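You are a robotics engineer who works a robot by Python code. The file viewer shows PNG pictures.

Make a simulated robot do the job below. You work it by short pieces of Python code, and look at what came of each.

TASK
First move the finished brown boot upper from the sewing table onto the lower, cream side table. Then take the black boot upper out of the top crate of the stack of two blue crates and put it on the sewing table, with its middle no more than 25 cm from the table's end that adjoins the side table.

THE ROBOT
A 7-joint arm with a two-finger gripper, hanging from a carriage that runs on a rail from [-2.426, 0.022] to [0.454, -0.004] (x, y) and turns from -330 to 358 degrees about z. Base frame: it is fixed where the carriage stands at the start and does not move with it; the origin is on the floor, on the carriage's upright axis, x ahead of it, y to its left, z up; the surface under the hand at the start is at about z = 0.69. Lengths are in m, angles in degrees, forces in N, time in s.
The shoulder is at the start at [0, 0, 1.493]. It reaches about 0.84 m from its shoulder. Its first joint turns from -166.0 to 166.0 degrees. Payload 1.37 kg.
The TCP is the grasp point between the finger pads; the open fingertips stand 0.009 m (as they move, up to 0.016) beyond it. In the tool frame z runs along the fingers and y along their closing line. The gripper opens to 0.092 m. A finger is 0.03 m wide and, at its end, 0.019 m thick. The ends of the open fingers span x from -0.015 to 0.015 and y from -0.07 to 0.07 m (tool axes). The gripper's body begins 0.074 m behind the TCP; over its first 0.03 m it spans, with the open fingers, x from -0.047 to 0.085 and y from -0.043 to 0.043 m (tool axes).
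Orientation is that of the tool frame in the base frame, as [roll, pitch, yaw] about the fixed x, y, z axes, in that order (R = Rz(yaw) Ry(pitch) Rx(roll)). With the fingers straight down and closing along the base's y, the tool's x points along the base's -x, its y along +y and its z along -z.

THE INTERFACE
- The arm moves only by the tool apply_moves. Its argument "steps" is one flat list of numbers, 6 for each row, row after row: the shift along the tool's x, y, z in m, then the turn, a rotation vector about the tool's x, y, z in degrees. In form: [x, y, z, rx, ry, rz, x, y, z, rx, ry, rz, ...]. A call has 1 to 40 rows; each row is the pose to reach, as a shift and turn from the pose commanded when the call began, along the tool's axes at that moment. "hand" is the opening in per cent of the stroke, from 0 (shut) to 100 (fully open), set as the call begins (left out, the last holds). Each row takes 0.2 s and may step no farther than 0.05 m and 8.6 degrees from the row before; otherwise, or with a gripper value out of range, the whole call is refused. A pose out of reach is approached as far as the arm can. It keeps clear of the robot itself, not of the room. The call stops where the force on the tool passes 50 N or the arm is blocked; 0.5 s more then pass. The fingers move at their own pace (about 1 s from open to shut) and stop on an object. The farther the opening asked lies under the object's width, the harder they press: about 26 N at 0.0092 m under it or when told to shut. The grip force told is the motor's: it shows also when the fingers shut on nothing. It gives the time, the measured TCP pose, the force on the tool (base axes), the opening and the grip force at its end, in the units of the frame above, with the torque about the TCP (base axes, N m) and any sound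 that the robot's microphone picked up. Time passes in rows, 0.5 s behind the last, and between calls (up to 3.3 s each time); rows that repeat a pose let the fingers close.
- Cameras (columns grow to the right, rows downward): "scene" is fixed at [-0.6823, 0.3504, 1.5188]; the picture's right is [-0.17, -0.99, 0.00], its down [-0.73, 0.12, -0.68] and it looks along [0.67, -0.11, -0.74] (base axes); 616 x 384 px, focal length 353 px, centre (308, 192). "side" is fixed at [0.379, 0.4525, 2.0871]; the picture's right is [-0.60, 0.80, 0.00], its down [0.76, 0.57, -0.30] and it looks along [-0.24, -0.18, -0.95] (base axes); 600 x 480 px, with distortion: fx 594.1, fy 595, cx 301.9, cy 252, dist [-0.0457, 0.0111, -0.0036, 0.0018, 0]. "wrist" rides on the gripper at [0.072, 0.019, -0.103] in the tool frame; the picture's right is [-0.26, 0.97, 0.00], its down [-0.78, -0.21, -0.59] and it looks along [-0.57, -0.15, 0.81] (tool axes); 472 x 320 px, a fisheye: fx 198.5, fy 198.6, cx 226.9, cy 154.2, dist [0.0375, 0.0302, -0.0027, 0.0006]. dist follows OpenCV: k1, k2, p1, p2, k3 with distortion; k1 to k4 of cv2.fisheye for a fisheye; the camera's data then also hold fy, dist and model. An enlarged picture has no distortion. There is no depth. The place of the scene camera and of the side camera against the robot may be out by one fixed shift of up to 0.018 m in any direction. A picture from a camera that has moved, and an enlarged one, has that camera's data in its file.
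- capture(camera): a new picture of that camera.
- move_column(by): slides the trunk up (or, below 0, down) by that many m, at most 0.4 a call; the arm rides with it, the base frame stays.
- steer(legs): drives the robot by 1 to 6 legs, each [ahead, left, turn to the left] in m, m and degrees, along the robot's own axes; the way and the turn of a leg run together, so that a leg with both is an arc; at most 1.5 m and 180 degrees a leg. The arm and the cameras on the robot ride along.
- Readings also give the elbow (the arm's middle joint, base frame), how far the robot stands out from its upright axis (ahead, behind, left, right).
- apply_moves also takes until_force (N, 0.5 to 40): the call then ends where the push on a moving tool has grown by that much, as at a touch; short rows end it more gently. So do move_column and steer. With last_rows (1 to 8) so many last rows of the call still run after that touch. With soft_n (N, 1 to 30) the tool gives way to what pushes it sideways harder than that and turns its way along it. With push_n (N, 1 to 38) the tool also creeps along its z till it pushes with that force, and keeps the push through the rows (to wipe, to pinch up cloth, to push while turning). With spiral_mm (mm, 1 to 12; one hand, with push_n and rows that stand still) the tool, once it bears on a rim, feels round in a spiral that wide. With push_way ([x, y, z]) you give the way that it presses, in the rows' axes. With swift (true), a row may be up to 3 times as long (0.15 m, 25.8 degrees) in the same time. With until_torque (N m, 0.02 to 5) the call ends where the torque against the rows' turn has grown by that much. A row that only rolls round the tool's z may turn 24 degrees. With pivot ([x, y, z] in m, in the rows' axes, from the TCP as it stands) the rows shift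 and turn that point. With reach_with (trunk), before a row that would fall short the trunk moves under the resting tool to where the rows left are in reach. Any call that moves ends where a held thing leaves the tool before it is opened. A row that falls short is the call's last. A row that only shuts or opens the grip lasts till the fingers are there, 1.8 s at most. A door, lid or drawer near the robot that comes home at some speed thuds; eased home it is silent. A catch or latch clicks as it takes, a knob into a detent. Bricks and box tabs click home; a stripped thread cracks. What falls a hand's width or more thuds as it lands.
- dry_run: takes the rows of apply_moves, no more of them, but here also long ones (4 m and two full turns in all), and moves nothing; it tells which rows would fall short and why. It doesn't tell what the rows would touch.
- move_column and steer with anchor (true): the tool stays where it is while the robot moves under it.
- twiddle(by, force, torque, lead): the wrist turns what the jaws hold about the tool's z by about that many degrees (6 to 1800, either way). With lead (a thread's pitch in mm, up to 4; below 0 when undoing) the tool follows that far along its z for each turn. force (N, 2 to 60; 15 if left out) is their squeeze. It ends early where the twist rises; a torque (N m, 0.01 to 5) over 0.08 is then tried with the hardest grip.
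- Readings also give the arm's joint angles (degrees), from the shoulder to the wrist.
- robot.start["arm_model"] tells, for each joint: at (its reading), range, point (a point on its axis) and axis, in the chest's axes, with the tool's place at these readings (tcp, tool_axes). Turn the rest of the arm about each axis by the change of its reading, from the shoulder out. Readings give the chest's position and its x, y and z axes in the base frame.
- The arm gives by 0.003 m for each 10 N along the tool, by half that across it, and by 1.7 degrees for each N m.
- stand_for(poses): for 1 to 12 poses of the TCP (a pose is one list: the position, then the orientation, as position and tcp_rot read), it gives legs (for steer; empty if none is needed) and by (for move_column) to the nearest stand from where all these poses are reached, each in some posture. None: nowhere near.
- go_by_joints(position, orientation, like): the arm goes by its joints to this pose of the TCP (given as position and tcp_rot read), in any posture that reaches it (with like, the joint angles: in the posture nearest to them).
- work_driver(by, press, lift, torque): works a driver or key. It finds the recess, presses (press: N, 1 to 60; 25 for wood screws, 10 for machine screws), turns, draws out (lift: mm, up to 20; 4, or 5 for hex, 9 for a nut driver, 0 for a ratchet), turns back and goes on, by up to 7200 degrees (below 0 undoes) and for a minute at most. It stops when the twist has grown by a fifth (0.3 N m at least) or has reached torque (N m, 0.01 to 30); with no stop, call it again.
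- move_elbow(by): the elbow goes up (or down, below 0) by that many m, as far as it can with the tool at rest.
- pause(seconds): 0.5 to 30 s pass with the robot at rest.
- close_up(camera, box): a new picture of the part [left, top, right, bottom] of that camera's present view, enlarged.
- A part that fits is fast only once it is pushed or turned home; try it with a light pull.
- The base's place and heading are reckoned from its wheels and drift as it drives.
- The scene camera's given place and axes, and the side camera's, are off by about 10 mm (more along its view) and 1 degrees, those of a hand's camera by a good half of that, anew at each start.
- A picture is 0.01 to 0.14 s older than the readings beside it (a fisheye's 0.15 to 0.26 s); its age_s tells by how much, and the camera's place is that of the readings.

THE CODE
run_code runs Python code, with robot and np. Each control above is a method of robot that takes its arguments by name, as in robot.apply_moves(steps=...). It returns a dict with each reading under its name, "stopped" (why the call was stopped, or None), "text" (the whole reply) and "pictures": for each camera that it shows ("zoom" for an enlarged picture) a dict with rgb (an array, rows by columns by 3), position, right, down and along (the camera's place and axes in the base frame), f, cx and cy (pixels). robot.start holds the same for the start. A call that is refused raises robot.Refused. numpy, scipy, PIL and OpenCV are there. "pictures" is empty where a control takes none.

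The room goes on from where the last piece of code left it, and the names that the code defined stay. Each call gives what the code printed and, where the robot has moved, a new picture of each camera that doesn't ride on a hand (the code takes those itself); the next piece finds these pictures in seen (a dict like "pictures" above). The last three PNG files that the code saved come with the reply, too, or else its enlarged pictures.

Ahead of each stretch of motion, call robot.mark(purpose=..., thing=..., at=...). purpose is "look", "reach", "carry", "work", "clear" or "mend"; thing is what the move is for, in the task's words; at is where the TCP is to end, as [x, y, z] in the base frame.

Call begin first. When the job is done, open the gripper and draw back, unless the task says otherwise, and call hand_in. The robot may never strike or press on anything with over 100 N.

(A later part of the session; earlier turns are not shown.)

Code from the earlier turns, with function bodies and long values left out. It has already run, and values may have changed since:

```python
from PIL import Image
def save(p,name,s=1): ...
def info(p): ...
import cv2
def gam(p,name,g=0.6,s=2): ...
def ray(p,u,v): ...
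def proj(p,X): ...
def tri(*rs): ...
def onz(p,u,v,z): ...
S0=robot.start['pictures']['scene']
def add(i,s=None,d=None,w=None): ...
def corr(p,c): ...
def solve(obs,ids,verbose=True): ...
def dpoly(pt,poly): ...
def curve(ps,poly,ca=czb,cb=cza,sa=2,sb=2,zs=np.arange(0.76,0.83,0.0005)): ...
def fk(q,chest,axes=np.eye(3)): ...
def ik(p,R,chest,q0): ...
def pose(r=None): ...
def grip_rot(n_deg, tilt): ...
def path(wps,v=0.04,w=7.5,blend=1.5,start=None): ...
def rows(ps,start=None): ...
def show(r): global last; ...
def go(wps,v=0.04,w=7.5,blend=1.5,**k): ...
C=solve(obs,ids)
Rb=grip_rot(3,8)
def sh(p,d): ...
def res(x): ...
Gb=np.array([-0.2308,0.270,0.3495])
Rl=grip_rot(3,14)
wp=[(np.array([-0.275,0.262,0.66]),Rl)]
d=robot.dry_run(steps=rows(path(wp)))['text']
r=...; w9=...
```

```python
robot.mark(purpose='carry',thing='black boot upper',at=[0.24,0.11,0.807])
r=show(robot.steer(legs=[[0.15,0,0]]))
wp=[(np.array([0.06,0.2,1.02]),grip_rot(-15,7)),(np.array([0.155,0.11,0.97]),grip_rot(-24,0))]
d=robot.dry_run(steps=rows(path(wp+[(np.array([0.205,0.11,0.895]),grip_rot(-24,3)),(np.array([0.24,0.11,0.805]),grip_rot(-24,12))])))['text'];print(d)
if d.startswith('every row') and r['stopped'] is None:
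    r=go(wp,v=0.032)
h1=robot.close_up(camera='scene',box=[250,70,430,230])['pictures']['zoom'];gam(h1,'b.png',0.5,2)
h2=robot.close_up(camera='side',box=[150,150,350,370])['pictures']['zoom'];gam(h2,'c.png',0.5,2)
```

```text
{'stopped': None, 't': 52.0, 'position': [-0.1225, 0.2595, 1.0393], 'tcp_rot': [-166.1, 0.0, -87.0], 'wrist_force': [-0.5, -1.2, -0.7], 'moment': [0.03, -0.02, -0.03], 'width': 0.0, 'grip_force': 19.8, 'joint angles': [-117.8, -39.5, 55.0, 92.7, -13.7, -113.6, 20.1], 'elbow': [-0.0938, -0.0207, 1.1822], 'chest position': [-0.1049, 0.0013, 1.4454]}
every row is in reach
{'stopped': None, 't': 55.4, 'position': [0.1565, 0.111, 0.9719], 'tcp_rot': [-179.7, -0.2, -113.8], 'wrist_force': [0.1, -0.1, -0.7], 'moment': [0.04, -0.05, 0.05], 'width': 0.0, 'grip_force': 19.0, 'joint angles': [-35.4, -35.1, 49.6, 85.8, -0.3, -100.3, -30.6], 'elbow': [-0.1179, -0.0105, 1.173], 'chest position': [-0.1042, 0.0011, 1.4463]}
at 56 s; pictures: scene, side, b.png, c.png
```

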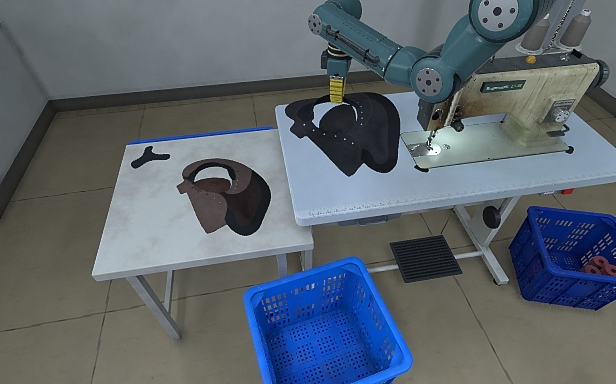

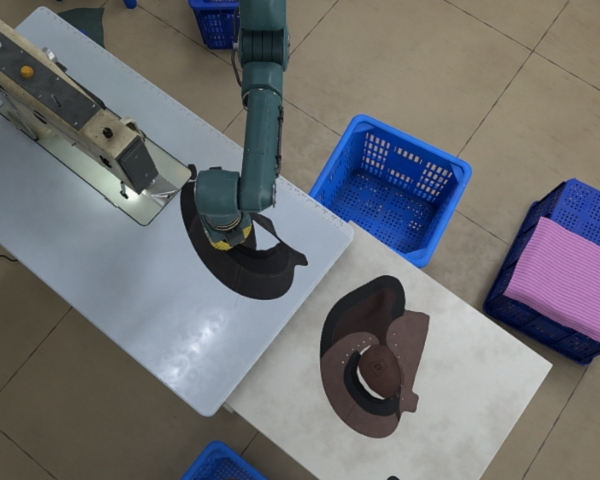

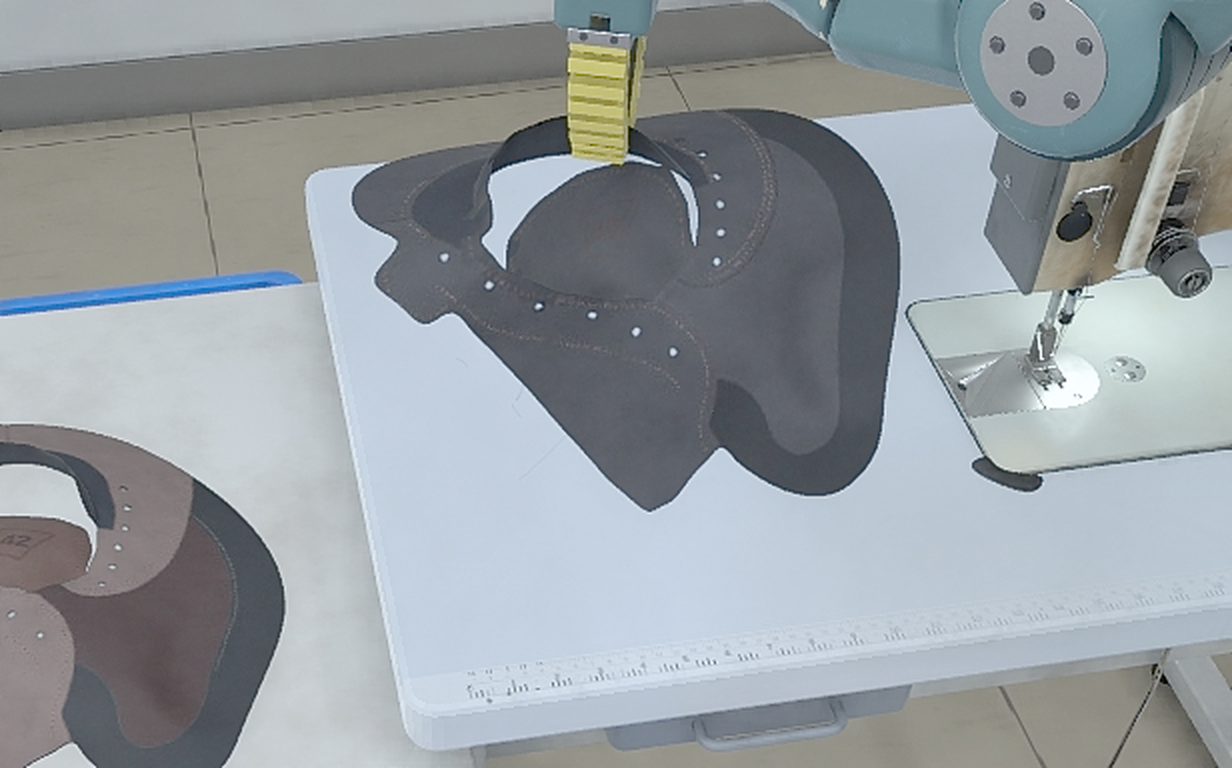

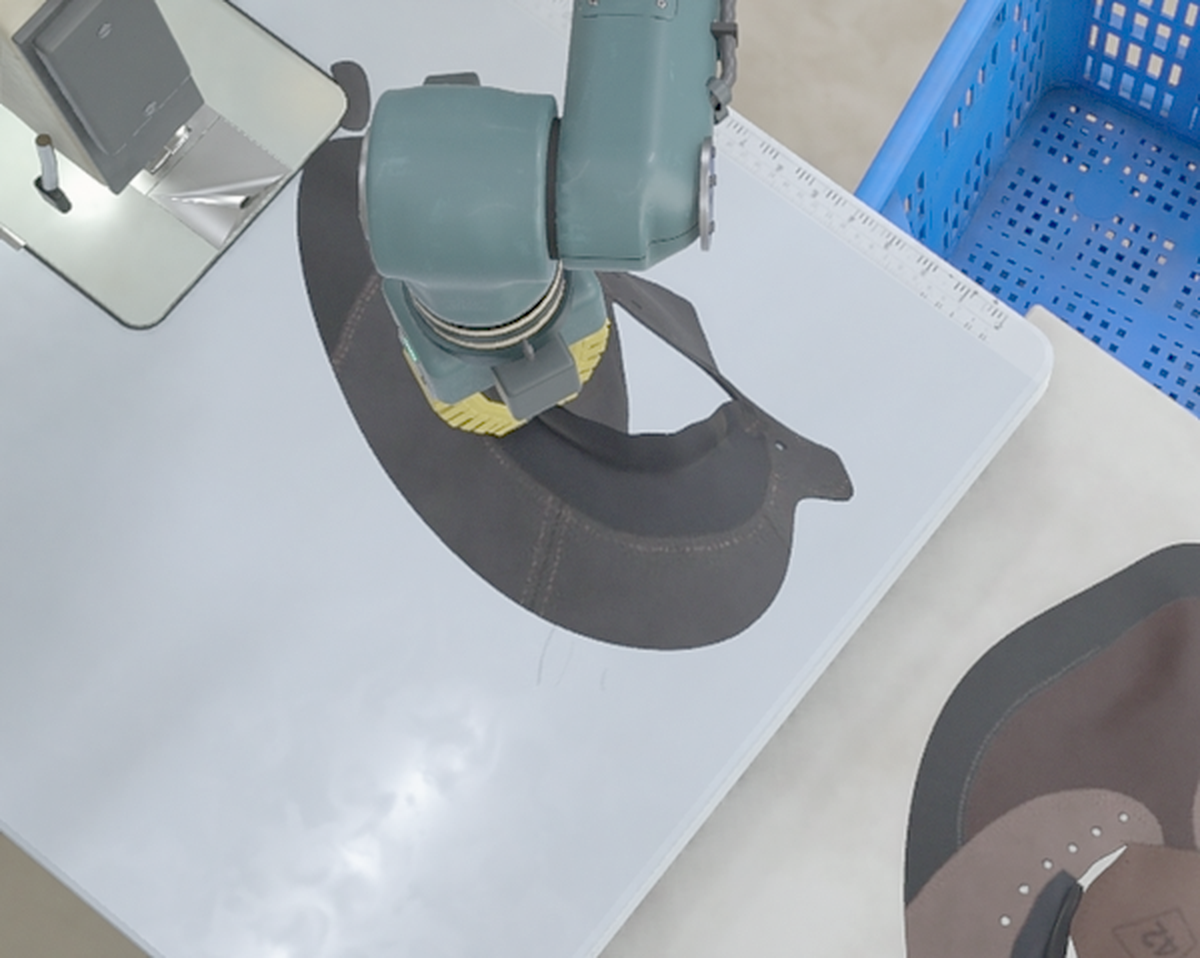

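```python
ch1,ch2=corr(h1,C['scene']),corr(h2,C['side'])
print('flap',tri(ray(ch1,325,255.5),ray(ch2,346,152)),'toe',[onz(ch1,412,247,z) for z in(0.76,0.78)])
F=np.array([0.275,0.102,0.808])
wp=[(np.array([0.166,0.11,0.952]),grip_rot(-24,0)),(np.array([0.232,0.107,0.89]),grip_rot(-24,3)),(F,grip_rot(-24,12))]
d=robot.dry_run(steps=rows(path(wp)))['text'];print(d)
if d.startswith('every row'):
    robot.mark(purpose='carry',thing='black boot upper',at=[float(x) for x in F])
    r=go(wp,v=0.022)
h1=robot.close_up(camera='scene',box=[250,80,430,230])['pictures']['zoom'];gam(h1,'b.png',0.5,2)
h2=robot.close_up(camera='side',box=[130,180,350,400])['pictures']['zoom'];gam(h2,'c.png',0.5,2)
gam(robot.capture(camera='wrist')['pictures']['wrist'],'a.png',0.5,2.5)
```

```text
flap (array([0.0261, 0.0959, 0.7799]), [0.0017, 0.0017]) toe [array([ 0.0396, -0.0218,  0.76  ]), array([ 0.0206, -0.0122,  0.78  ])]
every row is in reach
{'stopped': None, 't': 62.1, 'position': [0.2728, 0.1027, 0.8066], 'tcp_rot': [-168.3, 0.0, -114.0], 'wrist_force': [1.1, 0.4, 0.9], 'moment': [0.0, -0.03, 0.01], 'width': 0.0, 'grip_force': 19.7, 'joint angles': [-28.9, 0.4, 22.0, 44.9, -10.7, -60.7, -32.0], 'elbow': [-0.0231, 0.0471, 1.1592], 'chest position': [-0.1042, 0.0011, 1.4463]}
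at 62 s; pictures: scene, side, b.png, c.png, a.png
```

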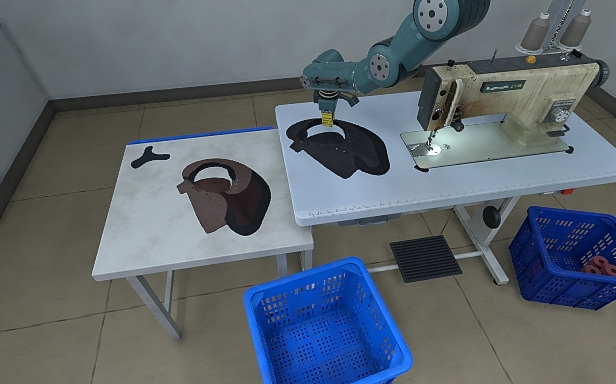

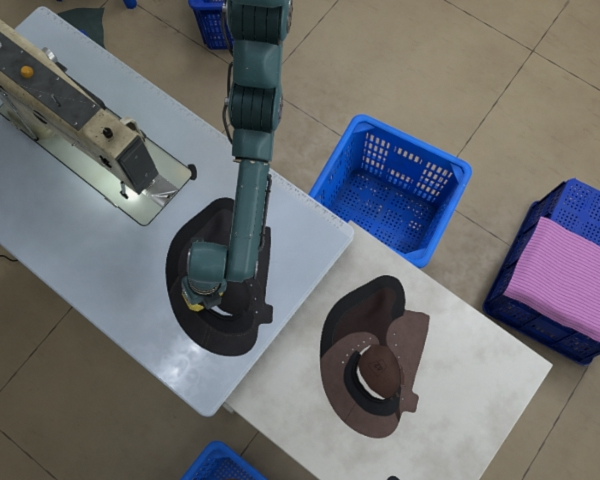

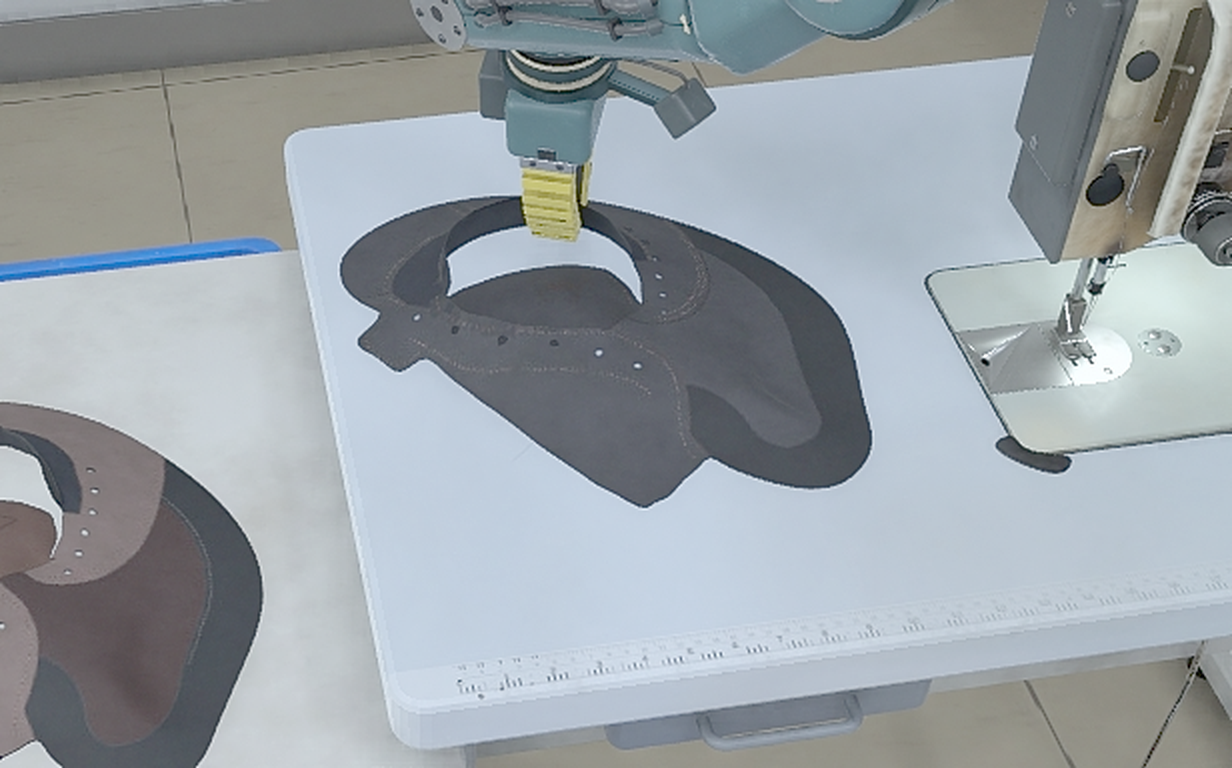

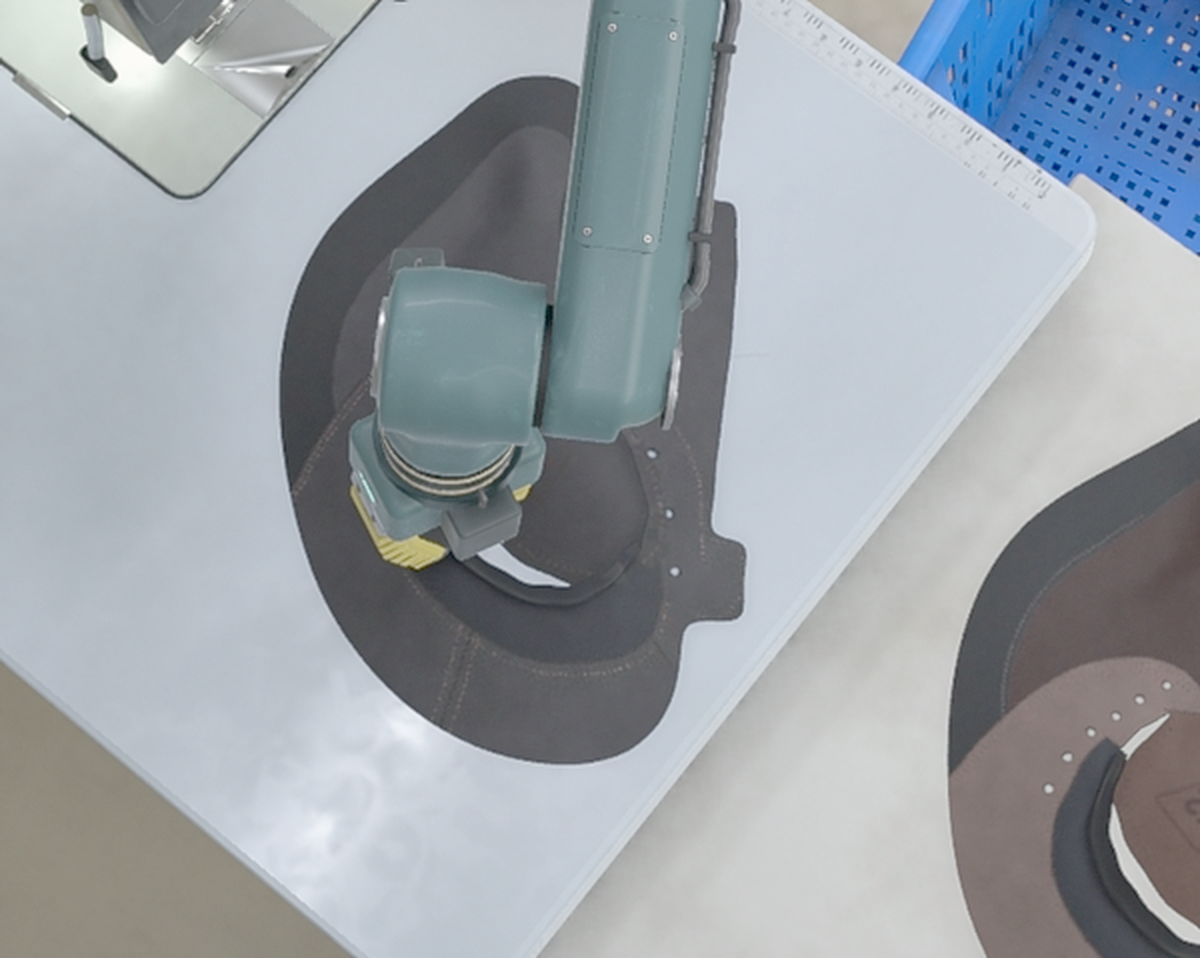

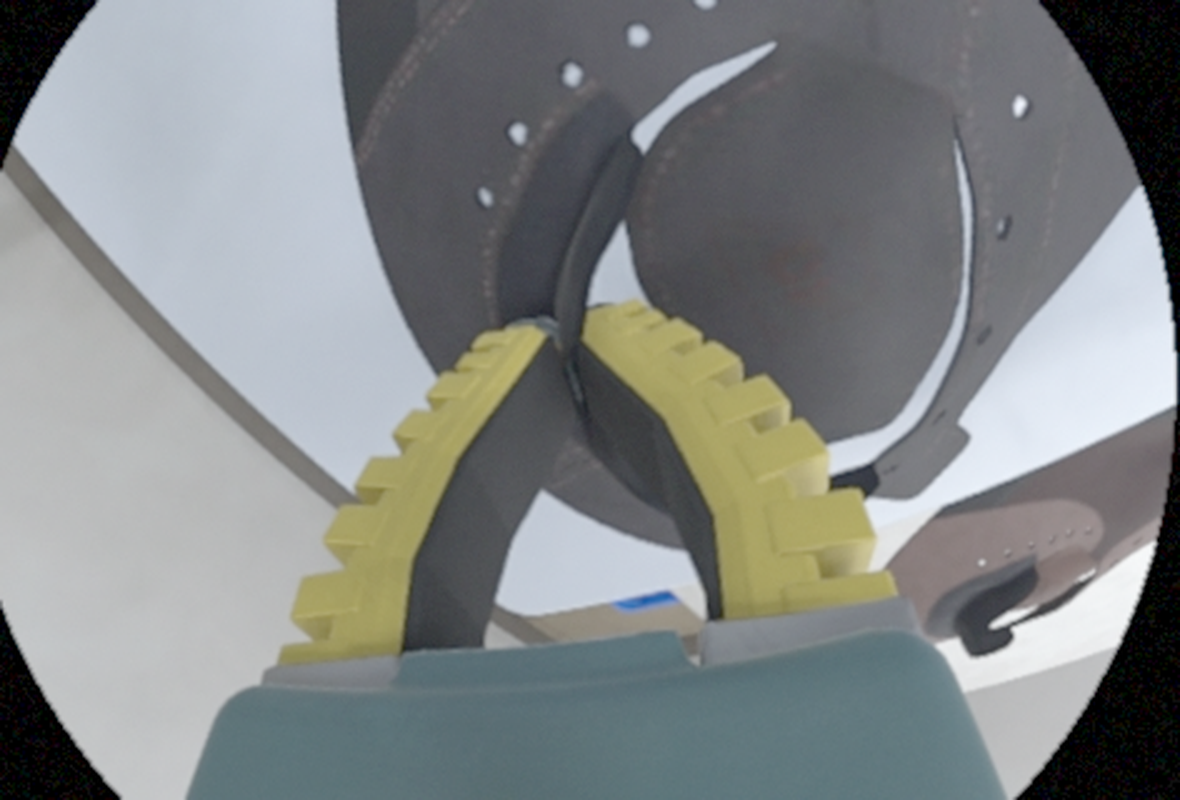

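```python
ch1,ch2=corr(h1,C['scene']),corr(h2,C['side'])
o=np.array([onz(ch2,u/2,v/2,0.759) for u,v in[(540,75),(490,92),(420,145),(340,215),(295,300),(280,400),(295,520),(350,650),(440,730),(560,764),(640,740),(672,690),(685,625),(742,615),(744,548),(712,525),(735,205),(640,195),(610,110)]])
m=cv2.moments(o[:,:2].astype('float32')*1000);cen=np.array([m['m10'],m['m01']])/m['m00']/1000
e=[onz(ch2,u/2,v/2,0.759) for u,v in[(1085,255),(530,950)]]
print(o.min(0),o.max(0),cen,e)
dist=np.mean([a[1] for a in e])-cen[1];print('middle from end',dist)
if dist<0.225:
    p,R=pose();end=np.array([0.2,0.135,1.0])
    st=[0.]*6+rows(path([(p-0.08*R.apply([0,0,1]),R),(end,R)],v=0.035,blend=1.0))
    print(robot.dry_run(steps=st)['text'])
    robot.mark(purpose='clear',thing='black boot upper',at=[float(x) for x in end])
    show(robot.apply_moves(steps=st,hand=70))
gam(robot.close_up(camera='scene',box=[100,70,440,280])['pictures']['zoom'],'b.png',0.6,2)
s2=robot.capture(camera='scene')['pictures']['scene']
Image.fromarray(np.clip(np.abs(s2['rgb'].astype(int)-S0['rgb'].astype(int))*2,0,255).astype('uint8')).resize((1232,768)).save('c.png')
```

```text
[ 0.033  -0.0695  0.759 ] [0.3539 0.2431 0.759 ] [0.1994 0.0797] [array([-0.0576,  0.2697,  0.759 ]), array([0.411 , 0.2633, 0.759 ])]
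middle from end 0.1867930771644526
every row is in reach
{'stopped': None, 't': 65.0, 'position': [0.1996, 0.1337, 0.9987], 'tcp_rot': [-168.2, 0.0, -114.0], 'wrist_force': [0.4, 0.6, -0.7], 'moment': [0.04, -0.01, -0.03], 'width': 0.0648, 'grip_force': 1.6, 'joint angles': [-41.2, -29.6, 49.2, 83.4, -10.8, -97.9, -26.5], 'elbow': [-0.0971, 0.0044, 1.1744], 'chest position': [-0.1041, 0.0011, 1.4463]}
at 65 s; pictures: scene, side, b.png, c.png
```

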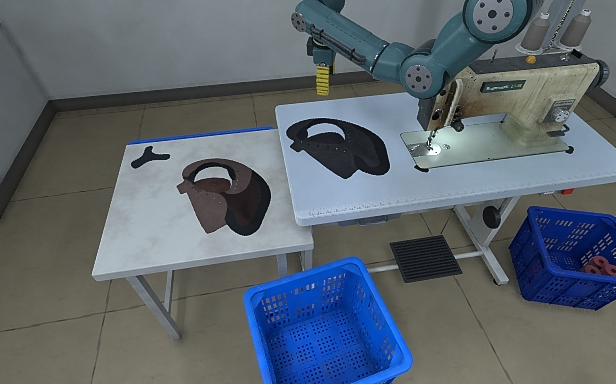

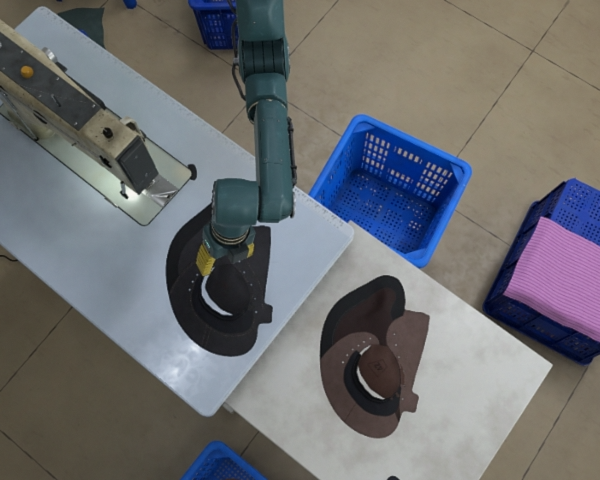

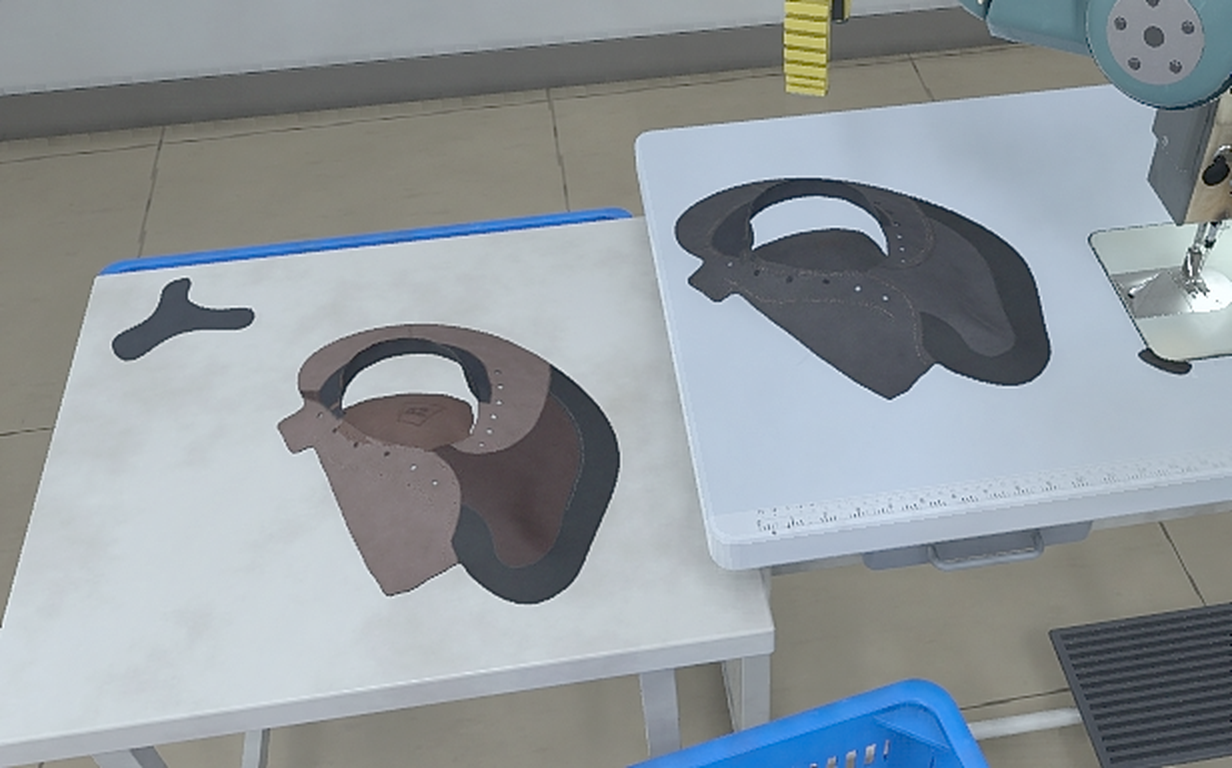

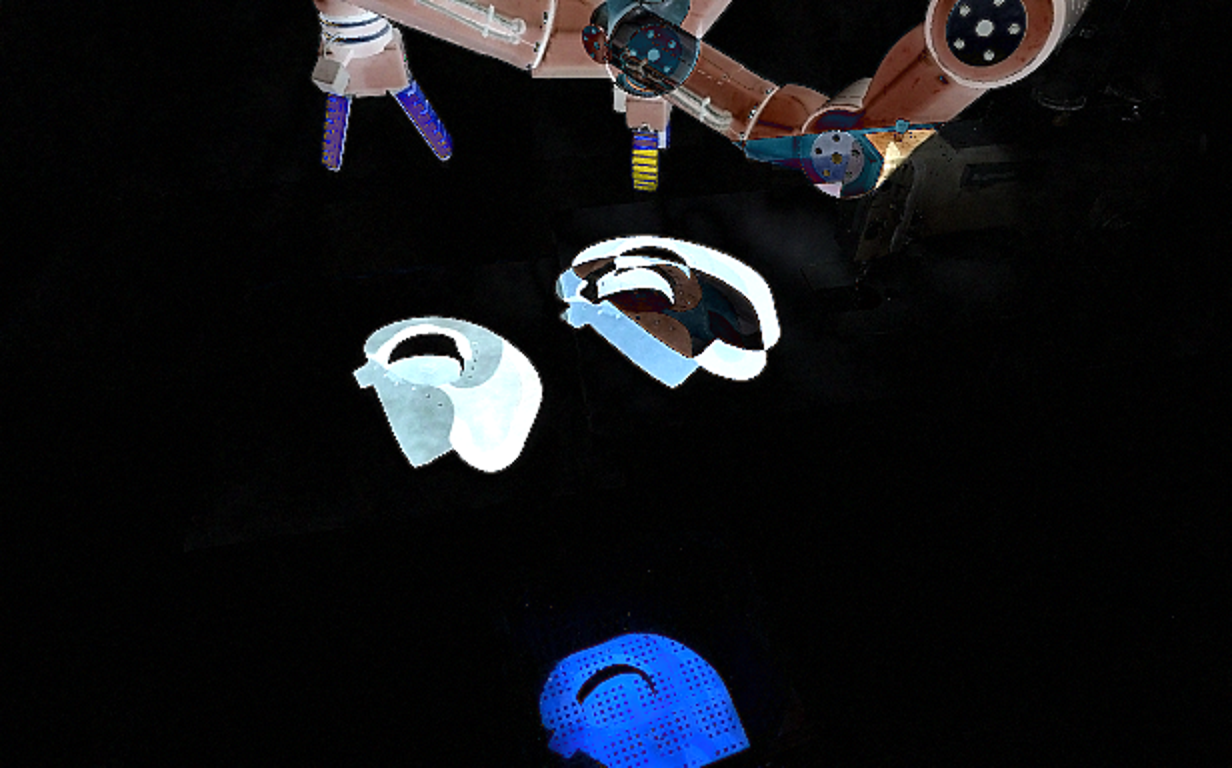

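Request:
hand_in()

```text
Handed in.
```

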